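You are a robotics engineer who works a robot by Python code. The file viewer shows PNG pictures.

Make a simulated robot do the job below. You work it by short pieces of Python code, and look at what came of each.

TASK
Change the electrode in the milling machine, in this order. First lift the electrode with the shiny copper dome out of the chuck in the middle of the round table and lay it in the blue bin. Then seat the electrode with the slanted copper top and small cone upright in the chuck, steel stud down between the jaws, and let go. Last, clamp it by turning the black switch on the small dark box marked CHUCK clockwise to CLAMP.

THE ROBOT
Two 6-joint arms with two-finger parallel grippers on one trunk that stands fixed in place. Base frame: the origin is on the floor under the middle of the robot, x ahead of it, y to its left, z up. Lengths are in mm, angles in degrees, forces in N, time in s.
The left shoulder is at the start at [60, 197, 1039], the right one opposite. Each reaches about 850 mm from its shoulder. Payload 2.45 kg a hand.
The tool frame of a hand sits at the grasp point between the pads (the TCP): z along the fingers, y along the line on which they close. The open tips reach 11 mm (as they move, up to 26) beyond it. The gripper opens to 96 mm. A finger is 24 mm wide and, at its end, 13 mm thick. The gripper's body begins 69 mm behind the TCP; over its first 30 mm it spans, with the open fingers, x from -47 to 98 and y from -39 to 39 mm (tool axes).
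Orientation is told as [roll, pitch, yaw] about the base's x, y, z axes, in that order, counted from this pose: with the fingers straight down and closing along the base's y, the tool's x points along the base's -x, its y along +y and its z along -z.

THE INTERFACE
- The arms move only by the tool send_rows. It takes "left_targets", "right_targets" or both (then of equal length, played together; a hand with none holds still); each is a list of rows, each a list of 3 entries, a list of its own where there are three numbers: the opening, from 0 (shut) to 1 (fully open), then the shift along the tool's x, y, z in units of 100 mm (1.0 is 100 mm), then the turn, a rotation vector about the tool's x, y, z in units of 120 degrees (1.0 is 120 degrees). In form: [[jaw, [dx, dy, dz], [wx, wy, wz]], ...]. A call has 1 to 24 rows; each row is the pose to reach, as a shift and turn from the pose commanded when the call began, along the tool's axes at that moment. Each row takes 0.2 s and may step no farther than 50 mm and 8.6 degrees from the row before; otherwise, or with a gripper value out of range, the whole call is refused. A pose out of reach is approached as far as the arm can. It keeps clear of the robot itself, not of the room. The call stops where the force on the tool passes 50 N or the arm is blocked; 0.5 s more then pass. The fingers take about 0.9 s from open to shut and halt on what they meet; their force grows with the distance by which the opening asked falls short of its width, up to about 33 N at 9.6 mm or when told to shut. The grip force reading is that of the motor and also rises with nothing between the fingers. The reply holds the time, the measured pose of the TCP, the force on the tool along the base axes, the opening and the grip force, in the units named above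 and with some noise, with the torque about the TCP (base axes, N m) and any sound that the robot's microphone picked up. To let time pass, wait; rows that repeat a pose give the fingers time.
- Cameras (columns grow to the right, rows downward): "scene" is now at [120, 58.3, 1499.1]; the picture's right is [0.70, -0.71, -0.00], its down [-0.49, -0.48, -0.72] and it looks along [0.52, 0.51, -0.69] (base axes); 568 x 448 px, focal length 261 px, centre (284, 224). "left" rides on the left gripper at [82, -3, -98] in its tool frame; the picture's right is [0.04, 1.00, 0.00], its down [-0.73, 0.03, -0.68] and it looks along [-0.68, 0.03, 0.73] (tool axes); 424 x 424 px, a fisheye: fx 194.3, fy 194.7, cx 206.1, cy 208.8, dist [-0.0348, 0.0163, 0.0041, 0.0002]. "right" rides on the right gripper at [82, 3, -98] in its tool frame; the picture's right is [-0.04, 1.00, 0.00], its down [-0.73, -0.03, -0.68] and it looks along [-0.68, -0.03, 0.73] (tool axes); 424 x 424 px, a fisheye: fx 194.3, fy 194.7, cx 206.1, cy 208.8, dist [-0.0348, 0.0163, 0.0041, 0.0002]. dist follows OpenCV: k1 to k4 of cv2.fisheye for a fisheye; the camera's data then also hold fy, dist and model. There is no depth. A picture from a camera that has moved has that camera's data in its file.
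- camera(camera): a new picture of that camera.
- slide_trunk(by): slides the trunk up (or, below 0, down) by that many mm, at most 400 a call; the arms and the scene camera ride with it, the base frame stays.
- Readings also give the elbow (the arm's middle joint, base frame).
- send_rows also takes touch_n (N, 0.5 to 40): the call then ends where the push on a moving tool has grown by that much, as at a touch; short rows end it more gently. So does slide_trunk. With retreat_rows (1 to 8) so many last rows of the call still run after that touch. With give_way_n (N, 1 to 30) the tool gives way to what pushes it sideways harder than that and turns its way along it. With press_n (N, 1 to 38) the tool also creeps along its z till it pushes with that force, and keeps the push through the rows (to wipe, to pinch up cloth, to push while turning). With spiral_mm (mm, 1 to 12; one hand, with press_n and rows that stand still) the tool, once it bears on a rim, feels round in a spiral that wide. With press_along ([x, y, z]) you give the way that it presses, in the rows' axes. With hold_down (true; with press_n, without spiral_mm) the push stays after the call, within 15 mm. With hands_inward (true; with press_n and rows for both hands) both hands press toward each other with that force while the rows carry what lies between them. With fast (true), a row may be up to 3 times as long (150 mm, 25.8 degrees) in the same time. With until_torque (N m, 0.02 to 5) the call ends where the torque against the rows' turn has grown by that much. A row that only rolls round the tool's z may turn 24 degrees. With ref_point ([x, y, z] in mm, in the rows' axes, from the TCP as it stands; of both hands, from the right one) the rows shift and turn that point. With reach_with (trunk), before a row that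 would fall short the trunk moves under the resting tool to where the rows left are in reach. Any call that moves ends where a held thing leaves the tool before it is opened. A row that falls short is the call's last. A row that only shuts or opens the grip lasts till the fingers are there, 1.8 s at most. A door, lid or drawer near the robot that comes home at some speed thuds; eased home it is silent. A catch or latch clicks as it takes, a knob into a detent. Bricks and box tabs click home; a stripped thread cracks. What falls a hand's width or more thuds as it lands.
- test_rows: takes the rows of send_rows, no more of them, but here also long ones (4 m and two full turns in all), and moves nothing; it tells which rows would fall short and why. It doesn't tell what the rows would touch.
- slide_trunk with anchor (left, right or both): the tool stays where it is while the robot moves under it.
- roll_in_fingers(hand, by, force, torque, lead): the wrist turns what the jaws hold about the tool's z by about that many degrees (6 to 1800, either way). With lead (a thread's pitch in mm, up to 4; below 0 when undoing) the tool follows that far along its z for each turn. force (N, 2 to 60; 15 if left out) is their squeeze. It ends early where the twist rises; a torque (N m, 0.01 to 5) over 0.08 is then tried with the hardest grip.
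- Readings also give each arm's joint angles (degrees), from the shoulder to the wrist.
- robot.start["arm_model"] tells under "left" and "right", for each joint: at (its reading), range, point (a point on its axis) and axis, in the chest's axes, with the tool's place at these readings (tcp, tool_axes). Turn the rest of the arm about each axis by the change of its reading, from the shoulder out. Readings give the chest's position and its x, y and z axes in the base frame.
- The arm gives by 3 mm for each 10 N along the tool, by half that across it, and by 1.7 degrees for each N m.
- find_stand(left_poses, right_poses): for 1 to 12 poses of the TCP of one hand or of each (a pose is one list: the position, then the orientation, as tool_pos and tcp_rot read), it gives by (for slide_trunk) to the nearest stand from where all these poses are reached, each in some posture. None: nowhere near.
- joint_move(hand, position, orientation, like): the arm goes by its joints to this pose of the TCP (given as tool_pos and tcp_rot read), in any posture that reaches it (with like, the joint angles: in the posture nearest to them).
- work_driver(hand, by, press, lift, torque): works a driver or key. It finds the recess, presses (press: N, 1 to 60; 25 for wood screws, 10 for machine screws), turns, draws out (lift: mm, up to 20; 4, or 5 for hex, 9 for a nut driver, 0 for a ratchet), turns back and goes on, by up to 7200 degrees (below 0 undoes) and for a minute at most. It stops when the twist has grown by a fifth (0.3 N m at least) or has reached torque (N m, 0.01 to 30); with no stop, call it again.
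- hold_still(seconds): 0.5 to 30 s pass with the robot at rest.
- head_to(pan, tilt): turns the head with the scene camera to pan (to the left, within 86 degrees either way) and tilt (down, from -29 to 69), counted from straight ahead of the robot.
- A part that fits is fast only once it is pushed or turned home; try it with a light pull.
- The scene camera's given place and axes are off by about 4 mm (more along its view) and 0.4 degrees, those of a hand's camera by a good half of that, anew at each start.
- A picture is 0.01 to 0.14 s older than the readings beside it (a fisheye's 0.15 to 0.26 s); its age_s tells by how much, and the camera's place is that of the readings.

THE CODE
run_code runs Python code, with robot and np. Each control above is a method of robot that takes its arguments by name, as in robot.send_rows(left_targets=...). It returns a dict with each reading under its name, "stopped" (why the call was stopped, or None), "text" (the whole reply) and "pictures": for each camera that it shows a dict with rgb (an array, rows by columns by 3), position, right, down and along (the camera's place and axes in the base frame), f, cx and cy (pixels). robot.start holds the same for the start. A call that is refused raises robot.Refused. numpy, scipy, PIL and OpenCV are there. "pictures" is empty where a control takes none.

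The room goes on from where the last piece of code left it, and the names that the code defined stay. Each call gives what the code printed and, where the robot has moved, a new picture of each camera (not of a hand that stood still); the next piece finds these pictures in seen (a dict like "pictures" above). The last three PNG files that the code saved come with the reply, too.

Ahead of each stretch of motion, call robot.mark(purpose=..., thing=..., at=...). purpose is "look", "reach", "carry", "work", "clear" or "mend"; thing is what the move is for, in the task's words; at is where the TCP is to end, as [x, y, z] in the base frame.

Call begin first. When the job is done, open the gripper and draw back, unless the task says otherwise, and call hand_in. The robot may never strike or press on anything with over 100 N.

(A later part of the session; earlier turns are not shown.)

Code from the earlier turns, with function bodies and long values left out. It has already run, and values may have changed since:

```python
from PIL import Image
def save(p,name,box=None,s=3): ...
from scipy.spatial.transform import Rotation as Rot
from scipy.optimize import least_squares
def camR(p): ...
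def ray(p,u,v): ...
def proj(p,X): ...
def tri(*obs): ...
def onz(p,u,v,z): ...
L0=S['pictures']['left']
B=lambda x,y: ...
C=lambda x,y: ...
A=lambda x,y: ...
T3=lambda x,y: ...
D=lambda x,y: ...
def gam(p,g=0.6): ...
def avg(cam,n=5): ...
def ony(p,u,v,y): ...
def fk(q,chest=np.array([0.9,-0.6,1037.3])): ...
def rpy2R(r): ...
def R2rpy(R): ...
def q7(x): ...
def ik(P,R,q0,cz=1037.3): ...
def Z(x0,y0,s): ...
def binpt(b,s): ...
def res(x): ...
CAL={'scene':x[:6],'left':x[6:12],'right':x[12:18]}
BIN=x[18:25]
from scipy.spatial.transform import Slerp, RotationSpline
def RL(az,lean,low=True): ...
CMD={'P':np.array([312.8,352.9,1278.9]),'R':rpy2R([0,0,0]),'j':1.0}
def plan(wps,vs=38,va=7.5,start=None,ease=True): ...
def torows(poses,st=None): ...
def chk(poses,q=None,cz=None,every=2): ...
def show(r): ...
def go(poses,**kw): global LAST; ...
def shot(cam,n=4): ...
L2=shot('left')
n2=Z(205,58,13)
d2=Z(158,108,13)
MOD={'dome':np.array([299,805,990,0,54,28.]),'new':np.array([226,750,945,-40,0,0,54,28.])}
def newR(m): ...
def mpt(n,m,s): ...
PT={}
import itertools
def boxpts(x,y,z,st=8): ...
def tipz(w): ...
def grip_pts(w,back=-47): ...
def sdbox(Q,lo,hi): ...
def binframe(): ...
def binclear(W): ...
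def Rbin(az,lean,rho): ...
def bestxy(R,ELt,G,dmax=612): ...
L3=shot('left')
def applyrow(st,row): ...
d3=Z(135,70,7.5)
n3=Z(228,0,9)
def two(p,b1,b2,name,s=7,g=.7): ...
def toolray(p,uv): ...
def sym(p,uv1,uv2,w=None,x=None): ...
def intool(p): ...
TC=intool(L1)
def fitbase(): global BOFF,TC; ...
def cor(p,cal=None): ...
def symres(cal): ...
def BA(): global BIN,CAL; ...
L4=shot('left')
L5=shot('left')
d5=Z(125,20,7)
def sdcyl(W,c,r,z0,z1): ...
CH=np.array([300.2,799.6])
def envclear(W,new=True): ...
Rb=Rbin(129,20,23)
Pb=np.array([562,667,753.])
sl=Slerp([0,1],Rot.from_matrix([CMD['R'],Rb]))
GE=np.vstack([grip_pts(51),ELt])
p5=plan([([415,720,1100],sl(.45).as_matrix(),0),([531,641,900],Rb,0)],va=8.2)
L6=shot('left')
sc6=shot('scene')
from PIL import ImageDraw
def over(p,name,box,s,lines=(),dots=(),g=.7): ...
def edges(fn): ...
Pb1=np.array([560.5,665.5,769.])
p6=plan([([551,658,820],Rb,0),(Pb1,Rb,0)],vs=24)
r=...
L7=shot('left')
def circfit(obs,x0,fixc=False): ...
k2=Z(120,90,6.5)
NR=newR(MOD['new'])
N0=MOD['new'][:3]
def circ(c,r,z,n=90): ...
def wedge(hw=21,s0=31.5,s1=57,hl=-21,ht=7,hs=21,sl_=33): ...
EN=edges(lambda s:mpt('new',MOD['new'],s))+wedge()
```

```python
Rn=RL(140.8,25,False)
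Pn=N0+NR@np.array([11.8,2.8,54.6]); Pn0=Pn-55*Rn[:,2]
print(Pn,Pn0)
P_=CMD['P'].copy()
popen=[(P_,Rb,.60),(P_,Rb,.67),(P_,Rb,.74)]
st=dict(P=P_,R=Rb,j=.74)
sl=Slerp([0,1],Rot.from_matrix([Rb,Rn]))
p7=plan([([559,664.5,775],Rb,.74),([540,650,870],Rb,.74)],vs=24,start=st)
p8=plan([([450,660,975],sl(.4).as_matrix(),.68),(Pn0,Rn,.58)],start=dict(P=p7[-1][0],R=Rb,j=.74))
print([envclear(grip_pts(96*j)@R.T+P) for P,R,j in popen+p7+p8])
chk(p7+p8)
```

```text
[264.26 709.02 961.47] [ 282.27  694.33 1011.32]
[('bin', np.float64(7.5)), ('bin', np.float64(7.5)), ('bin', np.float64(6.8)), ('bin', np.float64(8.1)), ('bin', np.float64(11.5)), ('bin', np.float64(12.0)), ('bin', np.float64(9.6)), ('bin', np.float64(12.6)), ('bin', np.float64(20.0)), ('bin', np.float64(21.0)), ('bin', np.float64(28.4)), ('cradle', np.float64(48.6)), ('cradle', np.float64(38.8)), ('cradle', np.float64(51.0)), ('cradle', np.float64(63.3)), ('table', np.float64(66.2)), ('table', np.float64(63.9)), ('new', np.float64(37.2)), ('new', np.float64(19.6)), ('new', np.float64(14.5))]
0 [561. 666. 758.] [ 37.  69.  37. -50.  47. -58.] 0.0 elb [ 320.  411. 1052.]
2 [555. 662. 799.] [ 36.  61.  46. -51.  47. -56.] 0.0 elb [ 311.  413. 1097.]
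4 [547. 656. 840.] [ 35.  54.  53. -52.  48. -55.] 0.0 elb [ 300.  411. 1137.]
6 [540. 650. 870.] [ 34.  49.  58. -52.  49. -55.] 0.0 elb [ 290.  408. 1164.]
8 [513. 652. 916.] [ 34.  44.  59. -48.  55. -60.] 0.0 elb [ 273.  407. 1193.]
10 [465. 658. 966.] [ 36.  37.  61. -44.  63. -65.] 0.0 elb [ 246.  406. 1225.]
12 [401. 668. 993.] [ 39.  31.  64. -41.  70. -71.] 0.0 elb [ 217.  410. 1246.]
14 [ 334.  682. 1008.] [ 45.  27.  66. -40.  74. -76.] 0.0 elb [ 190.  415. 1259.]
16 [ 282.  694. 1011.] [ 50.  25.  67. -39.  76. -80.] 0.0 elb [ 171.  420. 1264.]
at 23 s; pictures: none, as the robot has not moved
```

```python
robot.mark(purpose="clear",thing="electrode with the shiny copper dome",at=[540,650,870])
r=go(popen+p7)
L8=shot('left',2)
if not r['stopped'] and np.linalg.norm(r['left_wrist_force'])<3:
    robot.mark(purpose="reach",thing="electrode with the slanted copper top and small cone",at=Pn.tolist())
    r=go(p8)
L9=shot('left');sc9=shot('scene')
over(L8,'a.png',None,2.5,edges(lambda s:binpt(BIN,s)))
save(gam(L9,.6),'b.png',(115,70,335,290),5.5)
over(L9,'c.png',(115,70,335,290),5.5,edges(lambda s:mpt('new',MOD['new'],s)),np.vstack([circ(CH,49.5,982),circ(CH,57,941)]),.6)
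```

```text
{'stopped': None, 't': 25.7, 'left_tool_pos': [539.5, 651.7, 868.6], 'left_tcp_rot': [24.4, 18.1, -42.9], 'left_wrist_force': [0.6, 0.5, 0.2], 'left_wrist_torque': [0.01, 0.01, 0.0], 'left_gripper_width': 70.9, 'left_finger_force': 0.0, 'left_joint angles': [34.3, 49.0, 0.0, 58.4, -51.4, 48.6, -54.8], 'left_elbow': [283.8, 410.9, 1166.4], 'chest position': [0.4, -0.5, 1037.1]}
  > left joints allow a turn about the tool's z of: [110.0, -220.0]
err [-0.5  1.7 -1.4] [-0.11 -0.24 -0.02]
{'stopped': None, 't': 28.8, 'left_tool_pos': [283.7, 693.1, 1008.9], 'left_tcp_rot': [0.2, 24.8, -39.3], 'left_wrist_force': [0.8, -0.2, 1.1], 'left_wrist_torque': [0.0, 0.0, -0.02], 'left_gripper_width': 56.7, 'left_finger_force': 0.1, 'left_joint angles': [50.0, 24.8, 0.0, 67.7, -39.1, 75.2, -79.5], 'left_elbow': [172.5, 422.4, 1266.5], 'chest position': [0.2, -0.5, 1037.1]}
  > left joints allow a turn about the tool's z of: [90.0, -250.0]
err [ 1.43 -1.23 -2.42] [ 0.01 -0.27 -0.18]
at 29 s; pictures: scene, left, a.png, b.png, c.png
```

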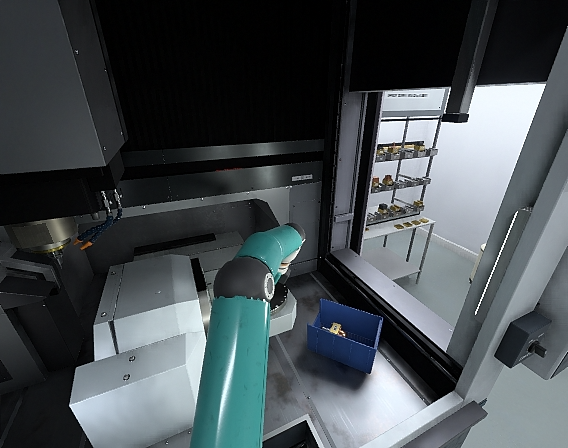

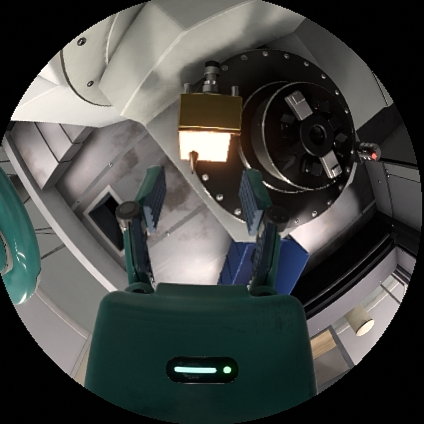

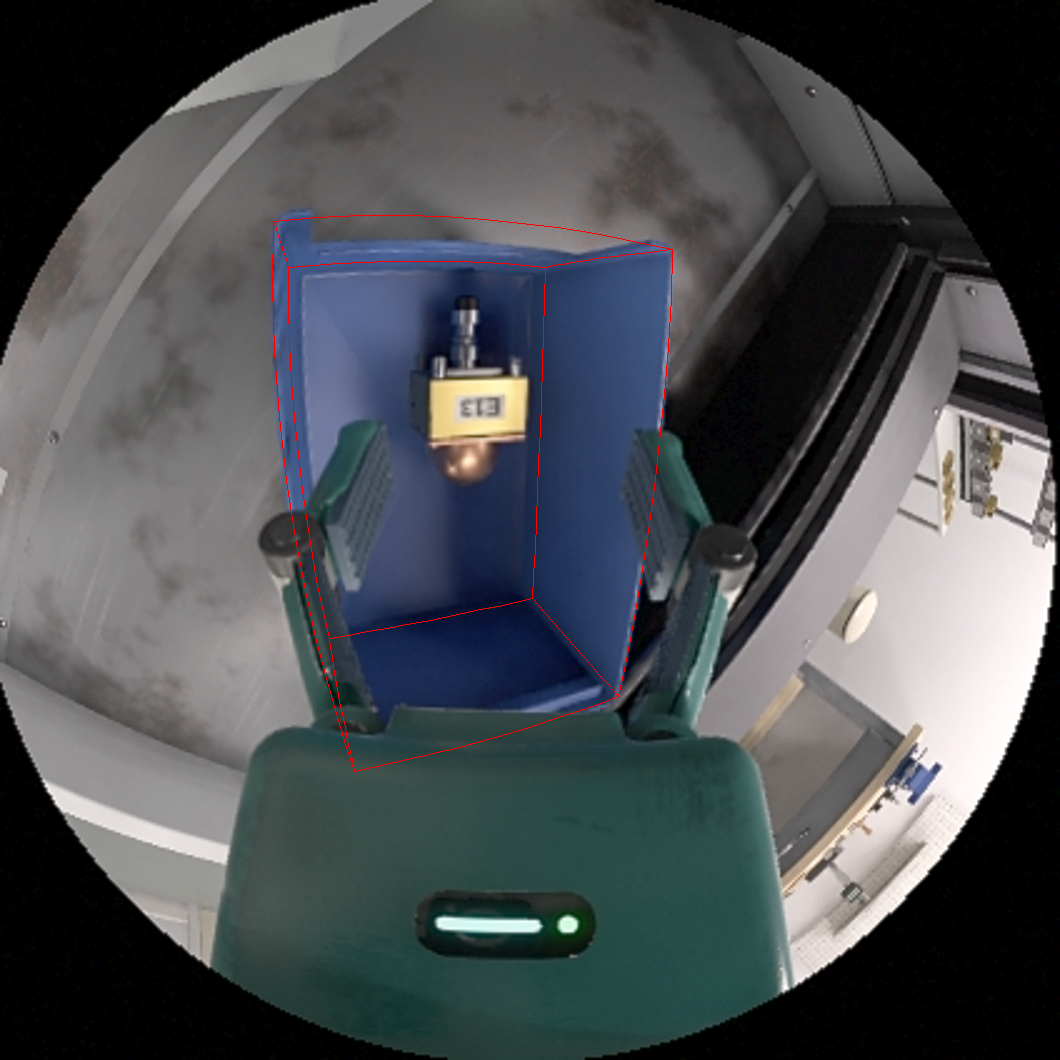

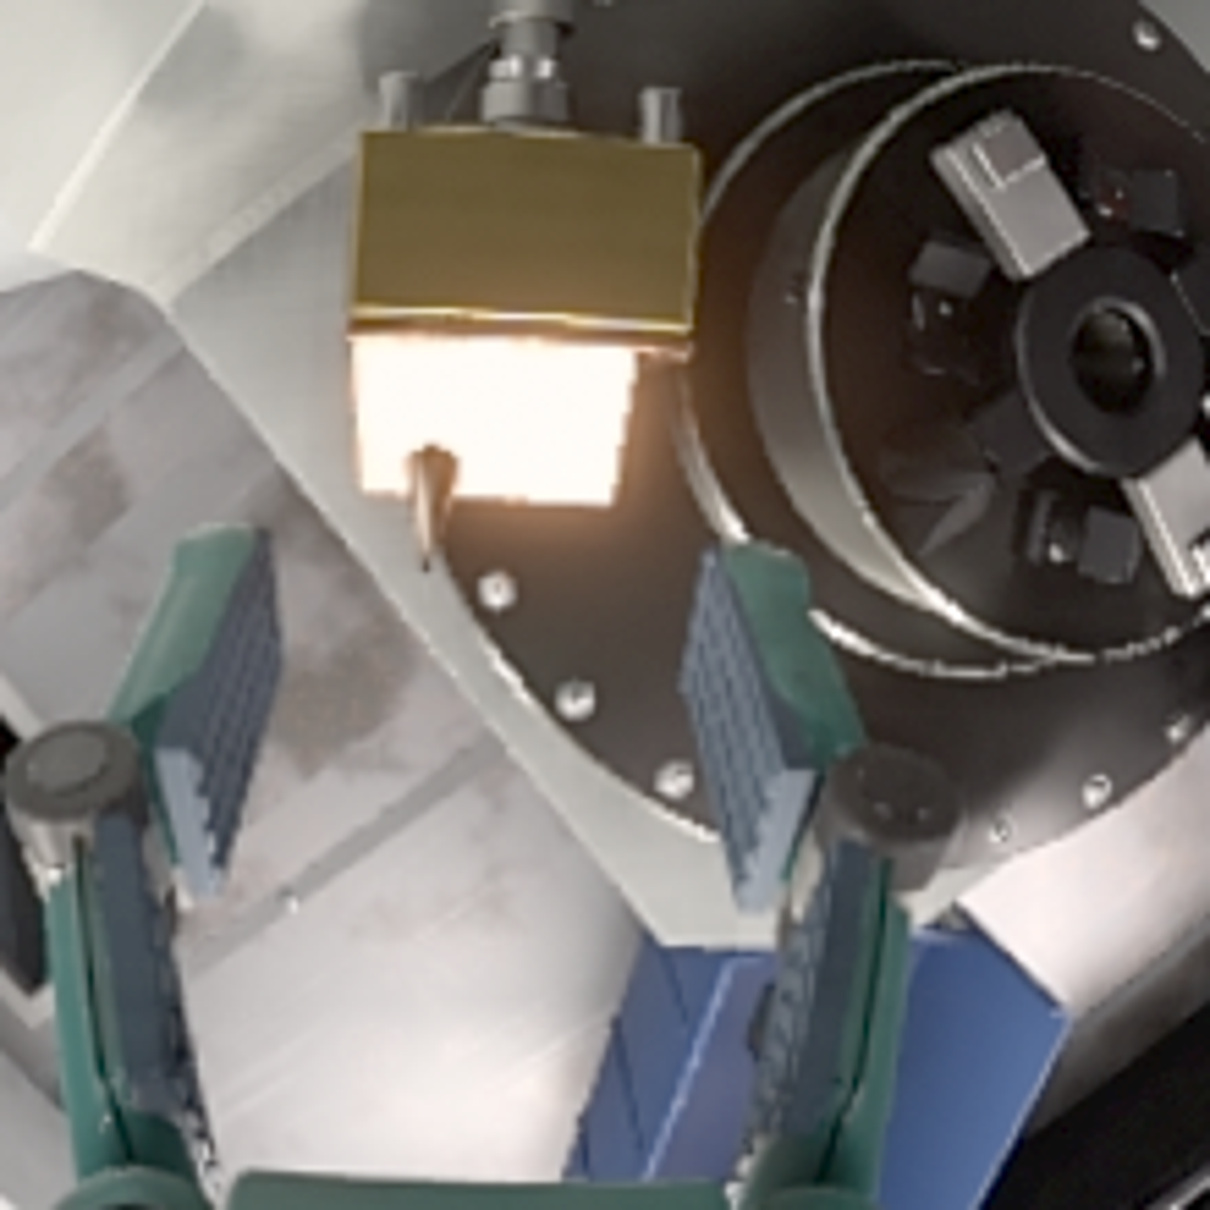

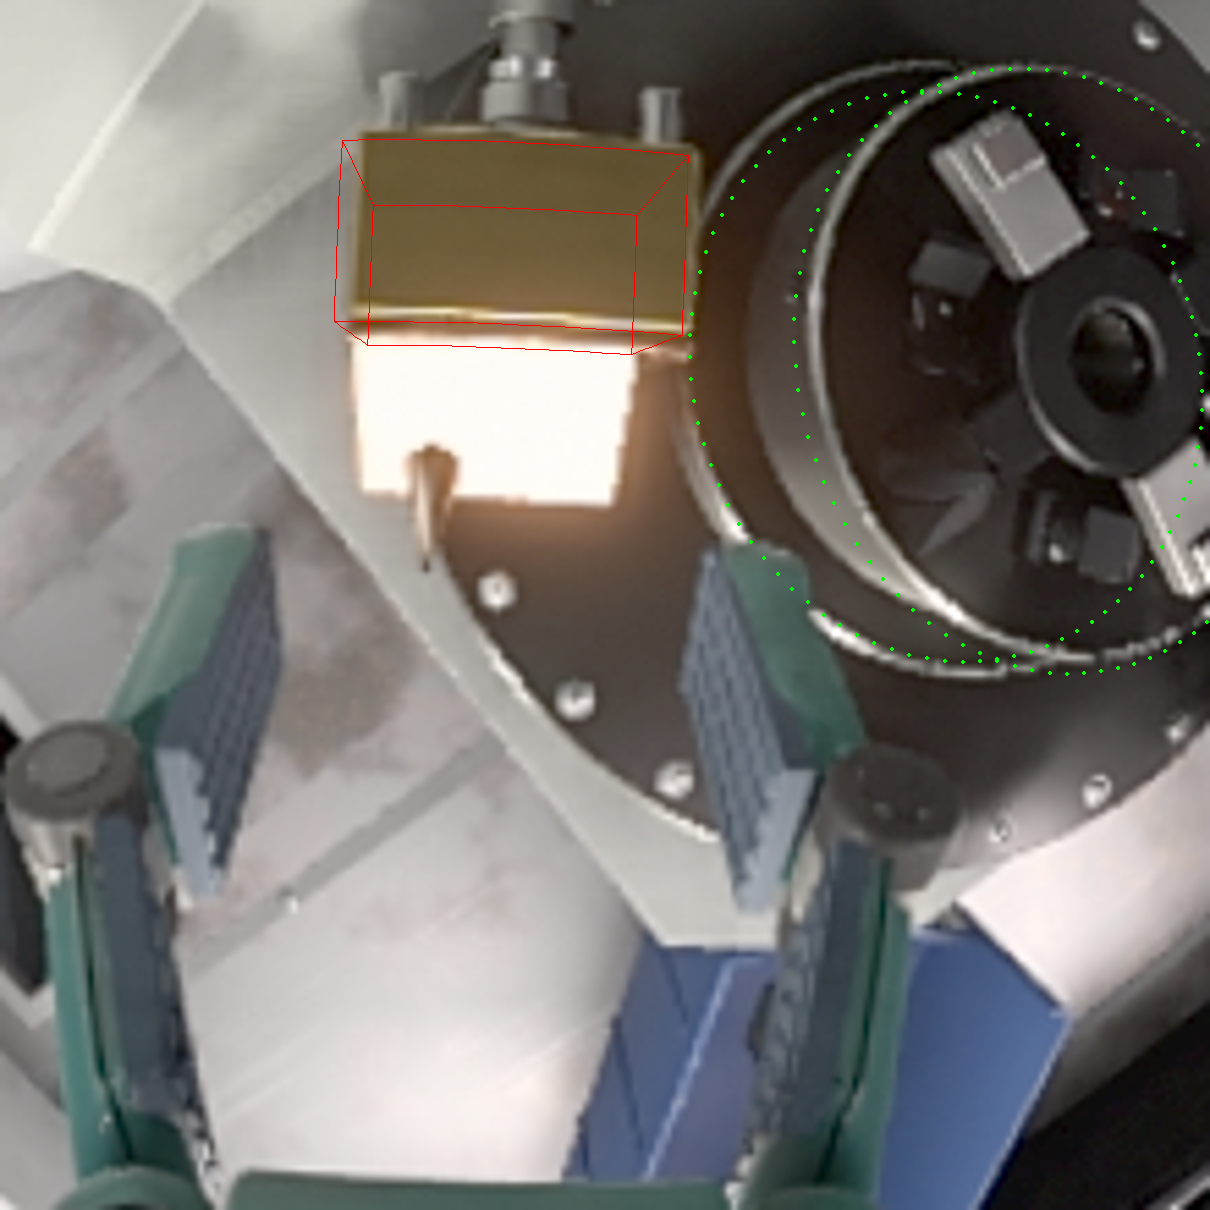

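```python
for p in(L0,L2,L3,L4,L5,L6,L7,L8,L9):
    print(p['position']-p['P']-p['R']@TC['position'],np.degrees(Rot.from_matrix(camR(p)@(p['R']@camR(TC)).T).as_rotvec()))
print(np.array(symres(CAL)[1]))
z9=Z(115,70,5.5)
def rel(p):
    t=cor(TC); q=dict(p); q['position']=p['P']+p['R']@t['position']
    for k in('right','down','along'): q[k]=p['R']@t[k]
    q['cam']='id'; return q
_cor=cor
def cor(p,cal=None): return p if p['cam']=='id' else _cor(p,cal)
Q9=rel(L9)
ob=[((1,1,0),(360,131)),((1,-1,0),(701,147)),((1,1,1),(351,313)),((1,-1,1),(693,329))]
def f(x):
    m=np.r_[x,0,0,50.8,28.4]; return np.concatenate([proj(Q9,mpt('new',m,s))[0]-z9(*uv) for s,uv in ob])
s=least_squares(f,MOD['new'][:4]);print(s.x,s.fun)
M9=np.r_[s.x,0,0,50.8,28.4];N9=M9[:3];NR9=newR(M9)
for n,uv,h in[('slant hi L',(354,338),24.5),('slant hi R',(636,348),24.5),('ridge L',(363,492),4),('ridge R',(613,504),4),('plate R',(692,356),25),('cone',(427,572),23.5)]:
    print(n,(onz(Q9,*z9(*uv),N9[2]+h)-N9)@NR9)
def cfit(p,uvs,z):
    X=np.array([onz(p,*uv,z) for uv in uvs])[:,:2]; s=least_squares(lambda x:np.linalg.norm(X-x[:2],axis=1)-x[2],[300,800,50]); return s.x,np.abs(s.fun).max()
body=[z9(*u) for u in[(1150,98),(1020,64),(930,86),(860,150),(820,235),(808,310),(822,420),(860,510),(950,618),(1080,664),(1180,634)]]
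fl=[z9(*u) for u in[(920,60),(830,82),(760,135),(705,205),(675,420),(700,495),(725,535),(830,635),(900,667),(990,678)]]
for z in(978,981,984): print('body',z,cfit(Q9,body,z))
for z in(934,938,942): print('fl',z,cfit(Q9,fl,z))
print('hole',onz(Q9,*z9(1114,357),988), 'base of body',onz(Q9,*z9(748,350),940))
print(*sym(Q9,z9(268,528),z9(708,546),56.7));print(*sym(Q9,z9(283,660),z9(680,685),56.7))
print(*sym(Q9,z9(176,545),z9(806,570),x=9));print(*sym(Q9,z9(114,712),z9(866,742),x=10));print(*sym(Q9,z9(4,778),z9(966,805),x=16))
save(gam(L9,1.5),'a.png',(165,50,265,190),8)
```

```text
[-1.55  1.07 -0.17] [0.07 0.01 0.12]
[-1.95  0.68  0.93] [ 0.14  0.06 -0.05]
[-1.83  1.24  0.51] [ 0.01  0.04 -0.03]
[-0.68  0.92  0.44] [ 0.02 -0.02  0.09]
[-0.52  0.16  0.71] [0.03 0.08 0.14]
[-1.57  1.1  -0.44] [ 0.06 -0.04 -0.15]
[-1.51  0.34  1.34] [-0.06  0.02 -0.07]
[-1.37 -0.26  0.68] [-0.04 -0.1  -0.15]
[-1.39  2.08  0.43] [ 0.01 -0.05  0.17]
[[ 14.17  -0.13   8.6 ]
 [-10.22  -0.31   9.71]
 [ 15.78   0.43 -35.26]
 [ -6.93  -0.03 -34.71]
 [ 14.16   0.03  12.57]
 [ 16.97   0.12 -32.27]
 [ -6.33   0.09 -31.17]]
[223.84 747.54 948.25 -39.58] [-0.16  0.2  -0.01  0.43 -0.16 -0.28  0.32 -0.32]
slant hi L [24.5  24.78 32.37]
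slant hi R [ 24.5  -16.86  32.26]
ridge L [ 4.   25.   56.95]
ridge R [  4.   -17.11  57.46]
plate R [ 25.   -25.26  32.82]
cone [23.5  12.86 67.72]
body 978 (array([301.05, 803.13,  50.42]), np.float64(0.41210064278752156))
body 981 (array([300.17, 801.41,  49.44]), np.float64(0.404088060588073))
body 984 (array([299.3 , 799.69,  48.46]), np.float64(0.39607547350443895))
fl 934 (array([301.45, 803.24,  63.99]), np.float64(1.275647933067198))
fl 938 (array([300.53, 801.45,  62.7 ]), np.float64(1.2499156164719594))
fl 942 (array([299.62, 799.66,  61.41]), np.float64(1.2241833405253857))
hole [299.66 800.79 988.  ] base of body [272.11 762.03 940.  ]
[ 14.78 -28.51  20.36] [14.38 28.19 20.12] [14.58 -0.16 20.24]
[ -8.05 -28.75  22.21] [-9.46 27.95 21.11] [-8.75 -0.4  21.66]
[  9.25 -43.05  25.35] [ 8.75 43.89 25.04] [ 9.    0.42 25.19]
[ 10.28 -40.89 -11.48] [  9.72  42.42 -11.95] [ 10.     0.77 -11.71]
[ 15.93 -46.77 -28.26] [ 16.07  47.39 -28.11] [ 16.     0.31 -28.19]
at 29 s; pictures: a.png
```

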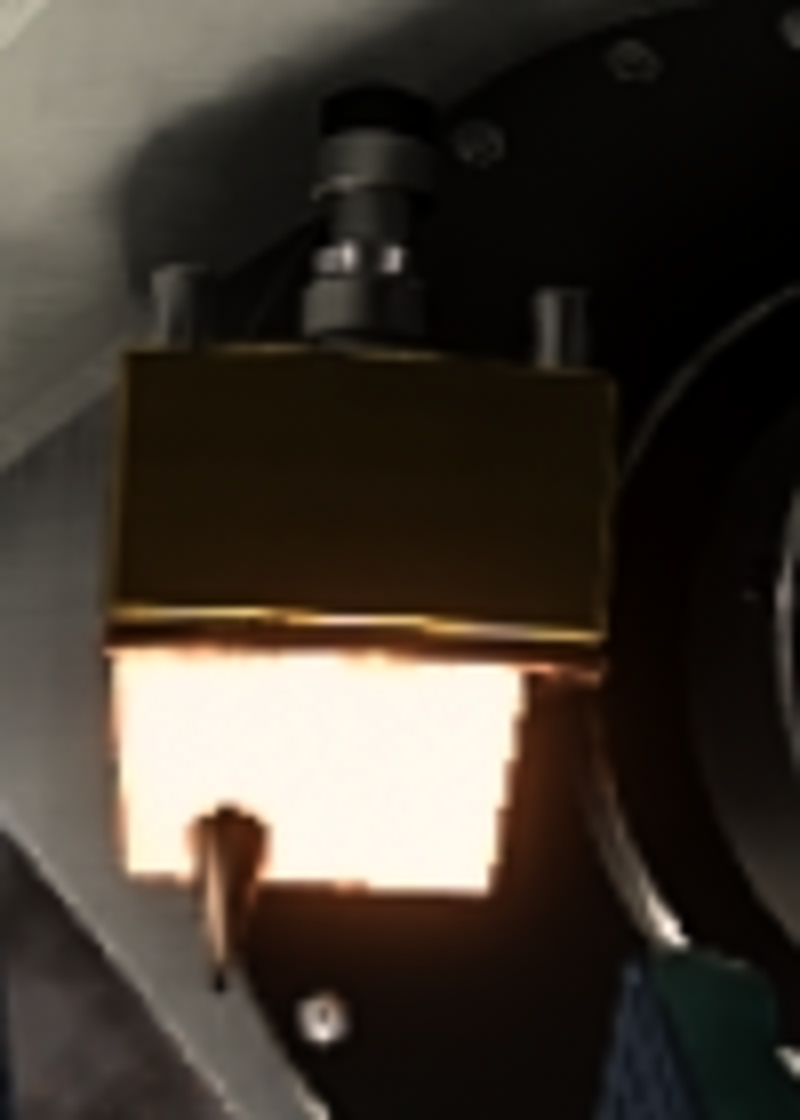

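```python
print(robot.test_rows(left_targets=[[.58,[0,0,6],[0,0,0]]])['text'])
print('cradle top',tri((cor(L2),*A(668,450)),(cor(L3),*A(840,413))),tri((cor(L2),*A(635,437)),(cor(L3),*A(730,405))),tri((cor(L2),*A(752,215)),(cor(L3),*A(990,290))))
print(tri((cor(L2),*A(635,437)),(cor(L4),*A(785,488))))
Rn=RL(M9[3]+180,12,False); Pn=N9+NR9@np.array([18,4,53.]); print(Pn)
CH9=np.array([300.2,801.4])
pa=plan([(Pn-22*Rn[:,2],Rn,.53)],vs=14,va=4)
for P,R,j in pa+[(Pn,Rn,.53)]:
    W=grip_pts(96*j)@R.T+P; Q=(W-N9)@NR9
    print(P.round(),round(sdcyl(W,CH9,49.5,900,981).min(),1),round(sdcyl(W,CH9,62.7,900,938).min(),1),round(sdcyl(W,(297,762),8,900,1010).min(),1),round(sdbox(Q,(-25.4,-25.4,0),(25.4,25.4,32.5)).min(),1),round(sdbox(Q,(-25.4,-17,0),(25.4,25,68)).min(),1),round(sdbox(W,(-100,672,825),(188,930,1040)).min(),1))
chk(pa+[(Pn,Rn,.53)])
```

```text
left hand would fall short: row 1 (row 1: the arm is stretched; short by 148.0 mm and 0.0 degrees; the last pose is in reach with the trunk moved by -250.0 mm; with reach_with the robot looks for a place from which the rows are in reach)
cradle top (array([ 190.33,  781.61, 1031.04]), [25.4, 25.4]) (array([ 210.47,  816.09, 1021.13]), [9.2, 9.2]) (array([195.88, 673.62, 986.8 ]), [7.7, 7.7])
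(array([ 209.48,  821.05, 1017.24]), [9.1, 9.1])
[262.14 710.69 966.25]
[ 280.  696. 1008.] 17.7 47.5 15.1 30.9 14.9 51.3
[ 276.  699. 1002.] 12.3 41.2 14.3 23.1 8.5 48.2
[272. 703. 997.] 9.9 35.0 10.1 16.0 5.3 45.1
[268. 706. 991.] 9.0 28.9 10.0 10.8 4.7 40.9
[266. 708. 988.] 8.6 25.9 10.4 8.7 4.4 38.7
[262. 711. 966.] 3.1 5.0 10.3 4.1 4.4 31.6
0 [ 280.  696. 1008.] [ 51.  25.  67. -37.  75. -81.] 0.0 elb [ 169.  422. 1264.]
2 [272. 703. 997.] [ 55.  25.  66. -29.  73. -88.] 0.0 elb [ 159.  430. 1260.]
4 [266. 708. 988.] [ 59.  26.  64. -23.  72. -93.] 0.0 elb [ 153.  437. 1255.]
5 [262. 711. 966.] [ 60.  27.  66. -23.  69. -92.] 0.0 elb [ 153.  442. 1250.]
at 29 s; pictures: scene
```

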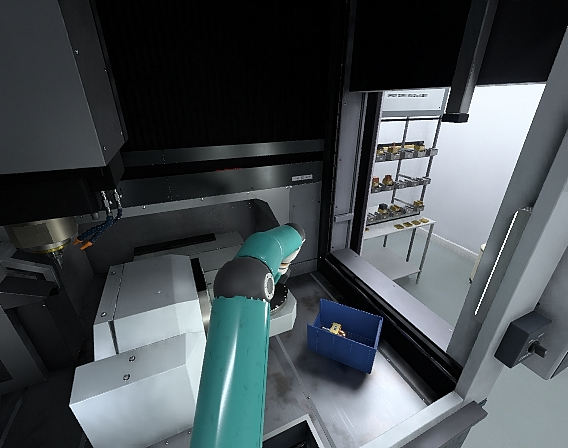

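```python
def onx(p,u,v,x):
    o,d=ray(p,u,v); return o+d*(x-o[0])/d[0]
tops=[onx(cor(L2),*A(*u),188) for u in[(668,450),(635,437),(700,310)]]+[onx(cor(L3),*A(*u),188) for u in[(730,405),(840,413),(990,290)]]
print(np.array(tops))
if max(t[2] for t in tops)<1055:
    robot.mark(purpose="reach",thing="electrode with the slanted copper top and small cone",at=Pn.tolist())
    CMD['P']=CMD['P']+np.array([.4,.2,-1.2])
    r=go(plan([(Pn-20*Rn[:,2],Rn,.53)],vs=12,va=4))
    L10=shot('left');Q10=rel(L10)
    over(Q10,'a.png',(115,70,335,290),5.5,edges(lambda s:mpt('new',M9,s)),np.vstack([circ(CH9,49.5,981),circ(CH9,62.7,938)]),.6)
```

```text
[[ 188.    842.02 1019.6 ]
 [ 188.    918.2   967.01]
 [ 188.    751.62  970.13]
 [ 188.    841.63 1017.17]
 [ 188.    751.18 1018.02]
 [ 188.    687.58  984.2 ]]
{'stopped': None, 't': 30.3, 'left_tool_pos': [266.1, 708.2, 984.7], 'left_tcp_rot': [-0.1, 12.0, -39.5], 'left_wrist_force': [0.0, 0.8, 0.0], 'left_wrist_torque': [0.02, 0.01, 0.01], 'left_gripper_width': 49.4, 'left_finger_force': 0.1, 'left_joint angles': [58.8, 25.8, 0.0, 64.4, -23.2, 71.8, -92.9], 'left_elbow': [150.6, 437.9, 1253.9], 'chest position': [0.2, -0.5, 1037.1]}
  > left joints allow a turn about the tool's z of: [80.0, -260.0]
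err [ 0.75  0.16 -1.11] [-0.08  0.06  0.1 ]
at 30 s; pictures: scene, left, a.png
```

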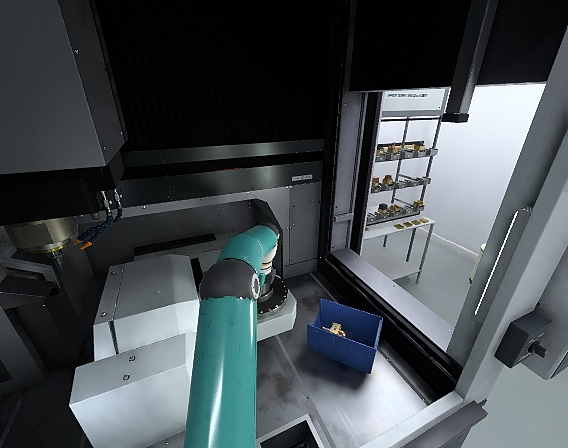

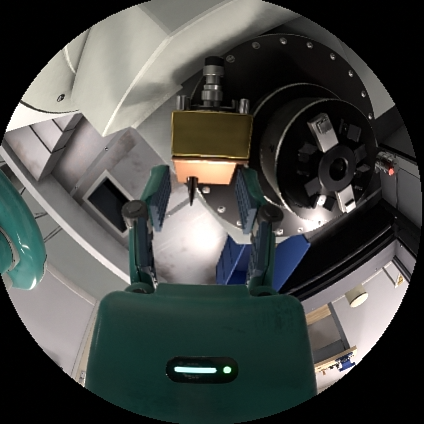

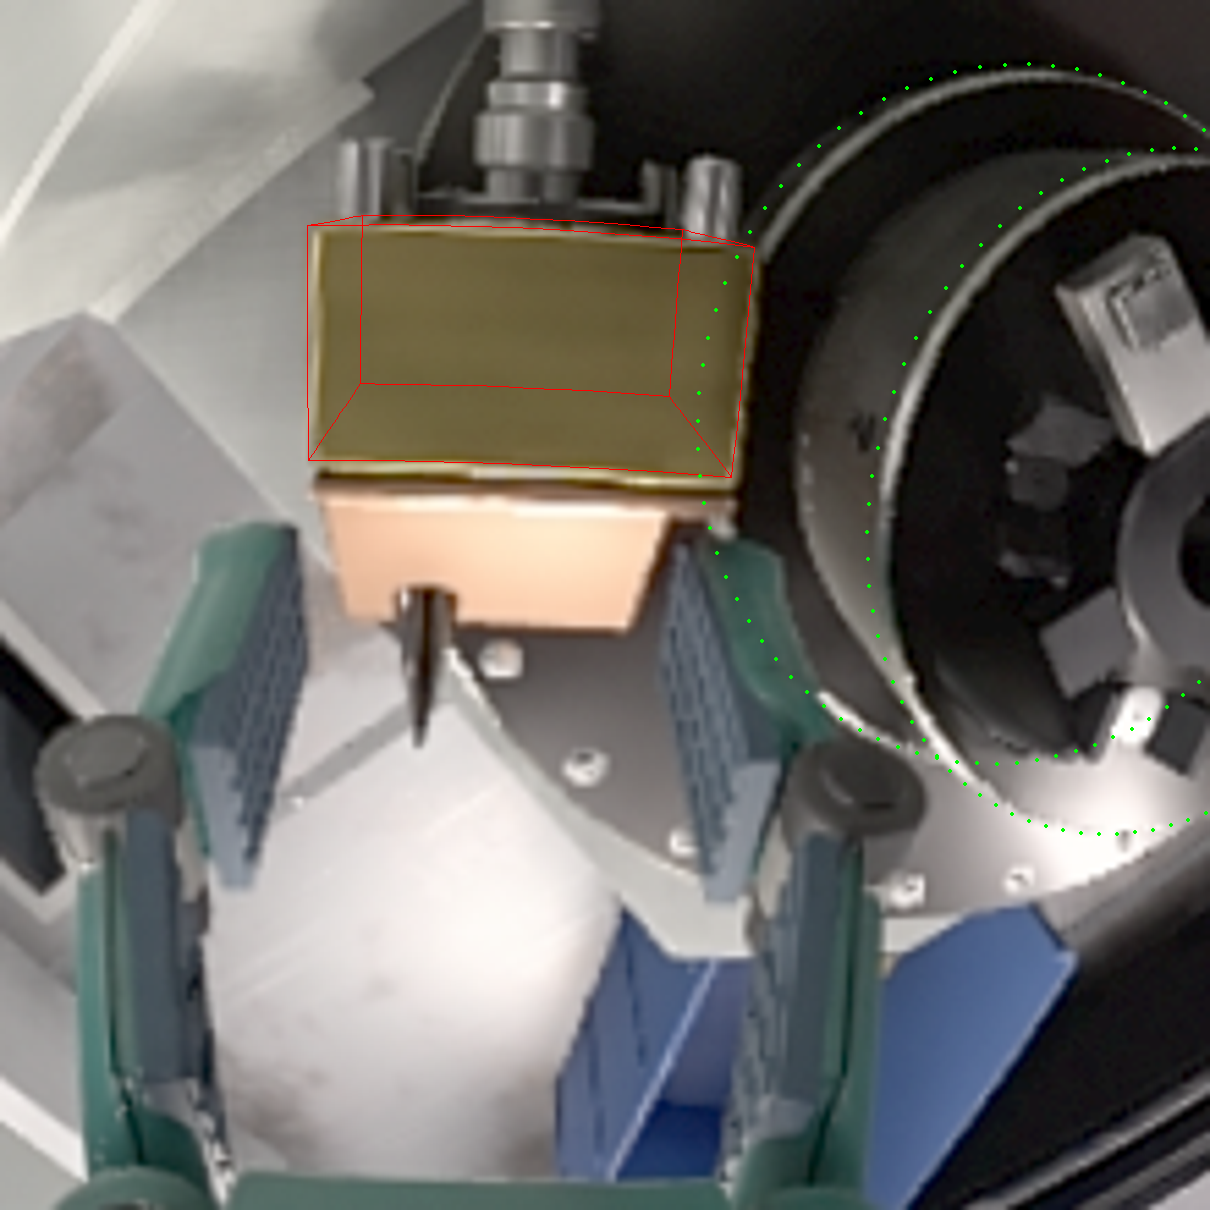

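```python
ob=[((1,1,0),(311,228)),((1,-1,0),(762,248)),((1,1,1),(313,474)),((1,-1,1),(741,490))]
def f(x):
    m=np.r_[x,0,0,50.8,28.8]; return np.concatenate([proj(Q10,mpt('new',m,s))[0]-z9(*uv) for s,uv in ob])
s=least_squares(f,M9[:4]);print(s.x,s.fun)
M10=np.r_[s.x,0,0,50.8,28.8]
Pn=M10[:3]+newR(M10)@np.array([18,4,53.]); Pn[2]=966.3; print(Pn)
CMD['P']=CMD['P']+np.array([.5,.1,-.8])
r=go(plan([(Pn,Rn,.53)],vs=4.5,ease=False),touch_n=4)
if not r['stopped']:
    r=go([(Pn,Rn,0.)])
L11=shot('left');Q11=rel(L11)
over(Q11,'a.png',(115,70,335,290),5.5,edges(lambda s:mpt('new',M10,s)),np.vstack([circ(CH9,49.5,981),circ(CH9,62.7,938)]),.6)
```

```text
[224.45 747.8  950.56 -39.21] [-0.28  0.44  0.41  0.39 -0.15 -0.37  0.02 -0.47]
[262.99 711.2  966.3 ]
{'stopped': None, 't': 31.6, 'left_tool_pos': [261.7, 710.8, 966.4], 'left_tcp_rot': [-0.2, 12.1, -39.5], 'left_wrist_force': [-0.3, 0.1, 1.1], 'left_wrist_torque': [0.01, -0.01, 0.01], 'left_gripper_width': 49.4, 'left_finger_force': 0.0, 'left_joint angles': [59.7, 27.0, 0.0, 65.7, -23.3, 69.2, -92.7], 'left_elbow': [152.2, 439.4, 1247.3], 'chest position': [0.1, -0.4, 1037.1]}
  > left joints allow a turn about the tool's z of: [80.0, -260.0]
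err [-1.29 -0.4   0.1 ] [-0.09  0.2   0.12]
{'stopped': None, 't': 32.9, 'left_tool_pos': [262.0, 710.4, 966.3], 'left_tcp_rot': [-0.2, 12.1, -39.5], 'left_wrist_force': [0.8, 1.1, 0.2], 'left_wrist_torque': [-0.14, 0.04, -0.01], 'left_gripper_width': 42.2, 'left_finger_force': 32.4, 'left_joint angles': [59.6, 27.0, 0.0, 65.8, -23.4, 69.2, -92.5], 'left_elbow': [152.2, 439.4, 1247.3], 'chest position': [-0.0, -0.6, 1037.1]}
  > left joints allow a turn about the tool's z of: [80.0, -260.0]
err [-0.99 -0.8   0.  ] [-0.09  0.2   0.12]
at 33 s; pictures: scene, left, a.png
```

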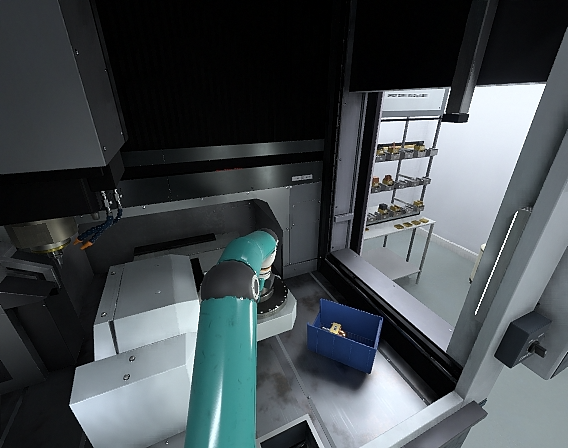

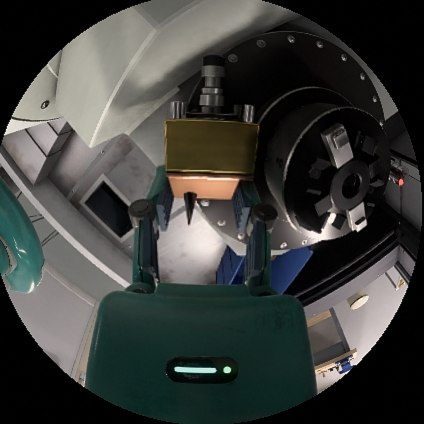

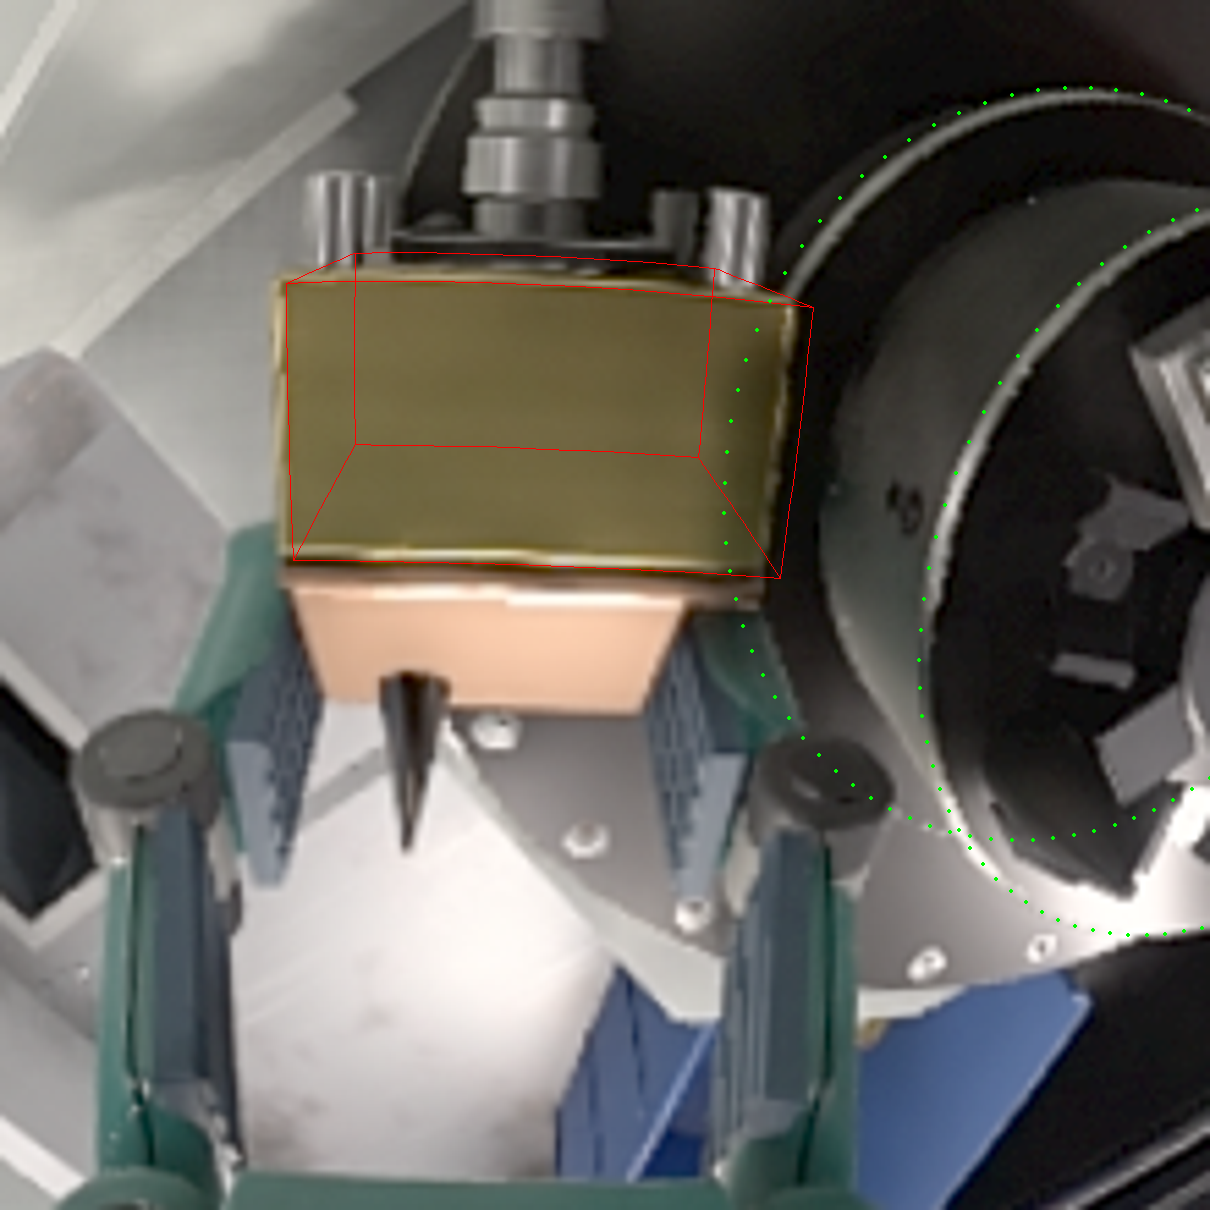

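```python
robot.mark(purpose="carry",thing="electrode with the slanted copper top and small cone",at=[304,782,1047])
CMD['P']=CMD['P']+np.array([-.5,-.3,0])
r=go(plan([(Pn+np.array([8,-9,30]),Rn,0)],vs=8))
L12=shot('left')
two(L11,(150,45,270,245),(150,45,270,245),'a.png',5)
im=np.hstack([gam(p,.6)['rgb'][45:245,150:270] for p in(L11,L12)]);Image.fromarray(im).resize((240*6,200*6),Image.BICUBIC).save('a.png')
```

```text
{'stopped': None, 't': 35.3, 'left_tool_pos': [271.0, 702.7, 996.3], 'left_tcp_rot': [0.0, 12.0, -39.5], 'left_wrist_force': [0.0, -0.5, -10.7], 'left_wrist_torque': [-0.24, -0.25, 0.03], 'left_gripper_width': 42.2, 'left_finger_force': 32.7, 'left_joint angles': [57.5, 24.7, 0.0, 64.4, -23.6, 73.2, -92.0], 'left_elbow': [150.5, 433.6, 1259.5], 'chest position': [0.4, 1.1, 1037.8]}
  > left joints allow a turn about the tool's z of: [80.0, -260.0]
err [0.01 0.5  0.  ] [-0.    0.    0.08]
at 35 s; pictures: scene, left, a.png
```

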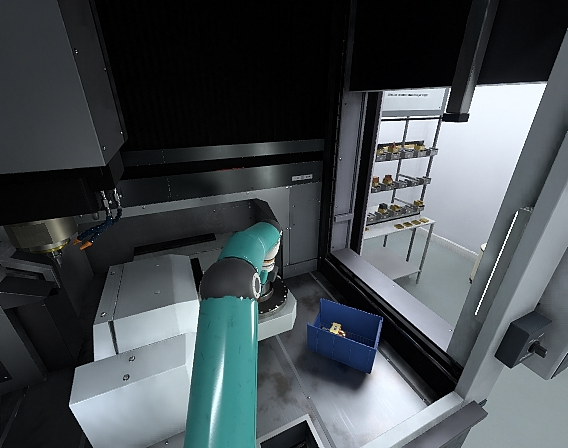

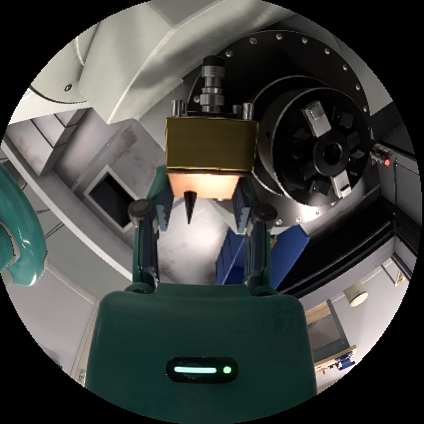

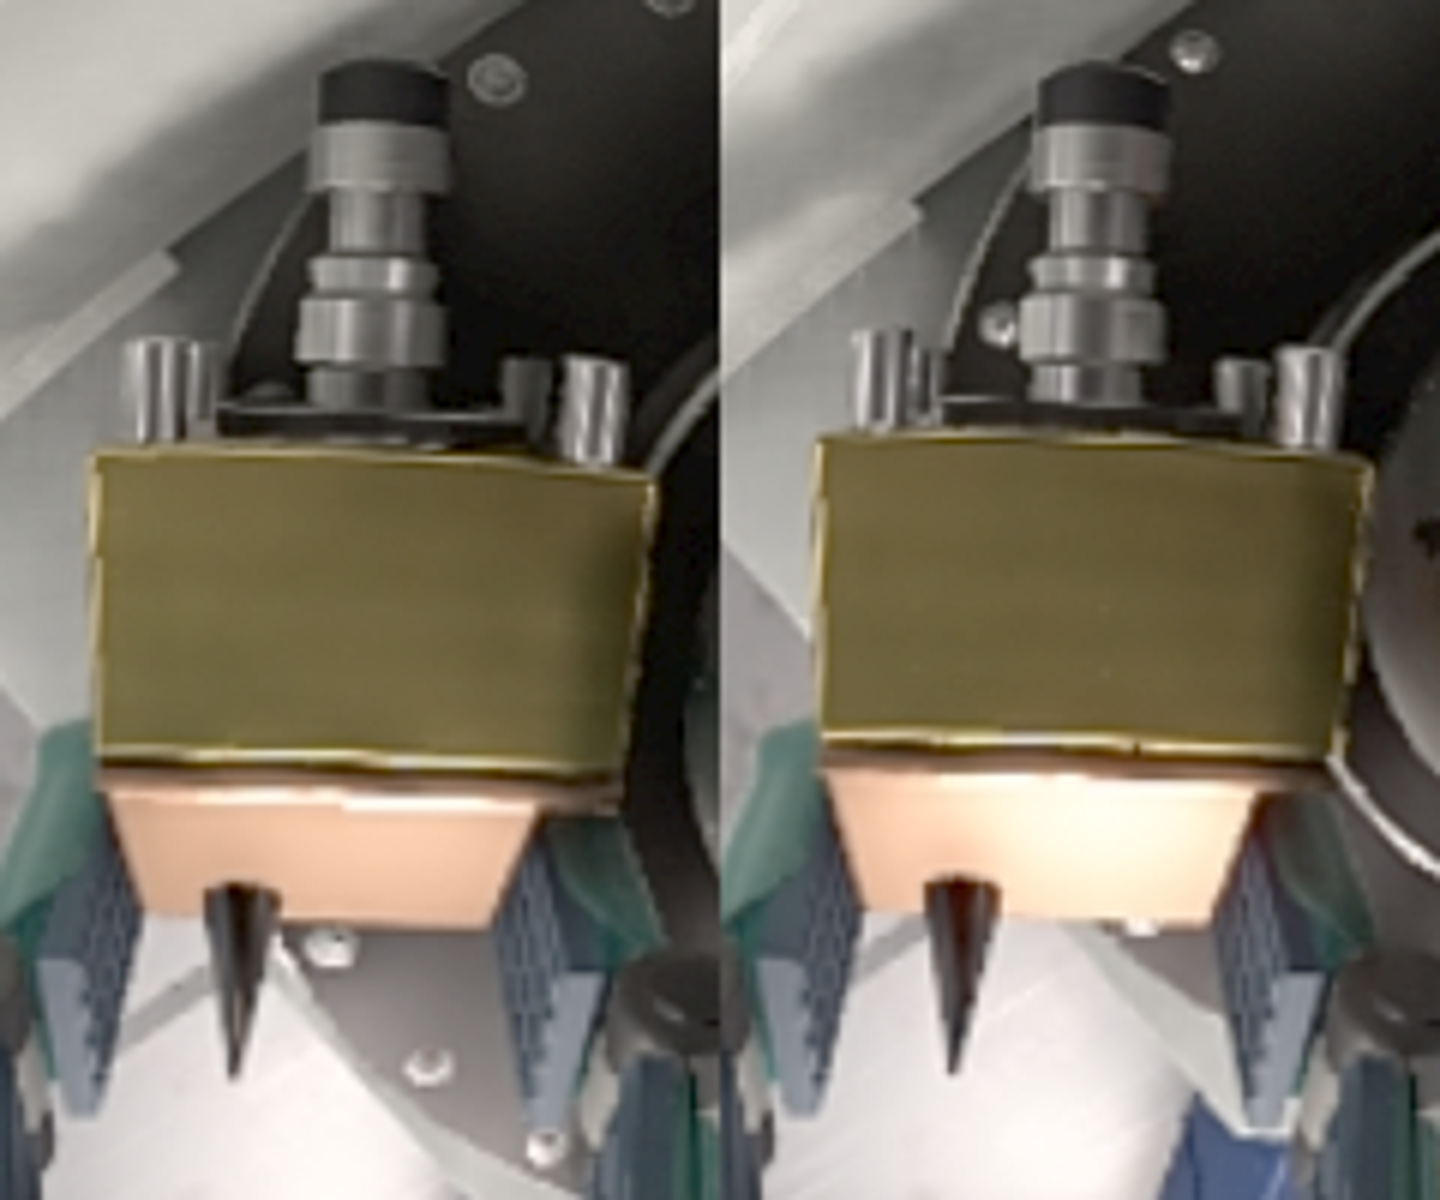

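```python
ELN=np.vstack([boxpts((-25.5,25.5),(-25.5,25.5),(0,32)),boxpts((-25,20),(-17,25),(32,58)),boxpts((-8,8),(-8,8),(-43,0)),boxpts((-22,22),(-22,22),(-10,0))])
Ne=newR(M10); c_=np.array([5,4,44.]); Rs=Rot.from_rotvec(np.radians([0,4,0])).as_matrix()
print(Ne@Rs@[0,0,-1])
Rh=L11['R'].T@Ne@Rs; Ph=L11['R'].T@(M10[:3]+[-1,-1,-1]+Ne@(c_-Rs@c_)-L11['P'])
ELNt=ELN@Rh.T+Ph
Rup=np.array([[0,-1,0],[1,0,0],[0,0,1.]]).T
Rf=Rup@Rh.T; Pf=np.array([300.1,799.6,994])-Rf@Ph; print(R2rpy(Rf),Pf)
Rf=RL(90.2,-R2rpy(Rf)[1])
sl=Slerp([0,1],Rot.from_matrix([Rn,Rf]))
p9=plan([([290,700,1070],sl(.25).as_matrix(),0),([298,745,1125],sl(.7).as_matrix(),0),(Pf+[0,0,64],Rf,0)],va=8.2)
GN=np.vstack([grip_pts(42),ELNt])
print([envclear(GN@R.T+P,False) for P,R,j in p9]); print([round(np.degrees(np.arccos((R@Rh)[2,2]))) for P,R,j in p9])
chk(p9+[(Pf,Rf,0)])
print(robot.test_rows(left_targets=torows(p9+[(Pf,Rf,0)]))['text'])
```

```text
[-0.77  0.63 -0.07]
[  0.83 -73.9   88.99] [ 303.93  783.5  1047.68]
[('cradle', np.float64(7.0)), ('cradle', np.float64(9.1)), ('cradle', np.float64(11.8)), ('cradle', np.float64(14.9)), ('cradle', np.float64(17.9)), ('cradle', np.float64(21.0)), ('cradle', np.float64(24.2)), ('cradle', np.float64(27.6)), ('cradle', np.float64(31.9)), ('cradle', np.float64(36.8)), ('chuck', np.float64(39.2)), ('chuck', np.float64(39.2)), ('chuck', np.float64(36.2)), ('chuck', np.float64(27.5)), ('chuck', np.float64(21.2)), ('chuck', np.float64(17.3)), ('chuck', np.float64(13.9)), ('chuck', np.float64(19.6)), ('chuck', np.float64(21.0))]
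[85, 82, 78, 75, 71, 66, 62, 57, 52, 47, 42, 36, 31, 25, 20, 14, 8, 3, 0]
0 [ 274.  702. 1006.] [ 58.  23.  65. -22.  72. -90.] 0.0 elb [ 149.  429. 1266.]
2 [ 284.  700. 1043.] [ 58.  17.  70. -17.  65. -79.] 0.0 elb [ 130.  408. 1292.]
4 [ 290.  700. 1070.] [ 59.  11.  76. -14.  56. -68.] 0.0 elb [ 111.  385. 1313.]
6 [ 293.  705. 1090.] [ 59.   6.  83. -13.  45. -56.] 0.0 elb [  96.  365. 1329.]
8 [ 295.  716. 1107.] [ 59.   3.  89. -16.  33. -40.] 0.0 elb [  86.  352. 1337.]
10 [ 296.  730. 1120.] [ 59.   1.  93. -30.  23. -14.] 0.0 elb [  82.  345. 1341.]
12 [ 298.  744. 1125.] [ 57.   2.  97. -67.  17.  35.] 0.0 elb [  84.  346. 1340.]
14 [ 300.  758. 1124.] [  55.    4.  100. -104.   24.   85.] 0.0 elb [  94.  355. 1334.]
16 [ 302.  772. 1119.] [  53.    8.   99. -116.   36.  111.] 0.0 elb [ 111.  372. 1322.]
18 [ 304.  784. 1112.] [  51.   13.   97. -118.   45.  124.] 0.0 elb [ 130.  387. 1308.]
19 [ 304.  784. 1048.] [  53.   19.  101. -127.   49.  136.] 0.0 elb [ 146.  409. 1286.]
every row is in reach
at 35 s; pictures: scene
```

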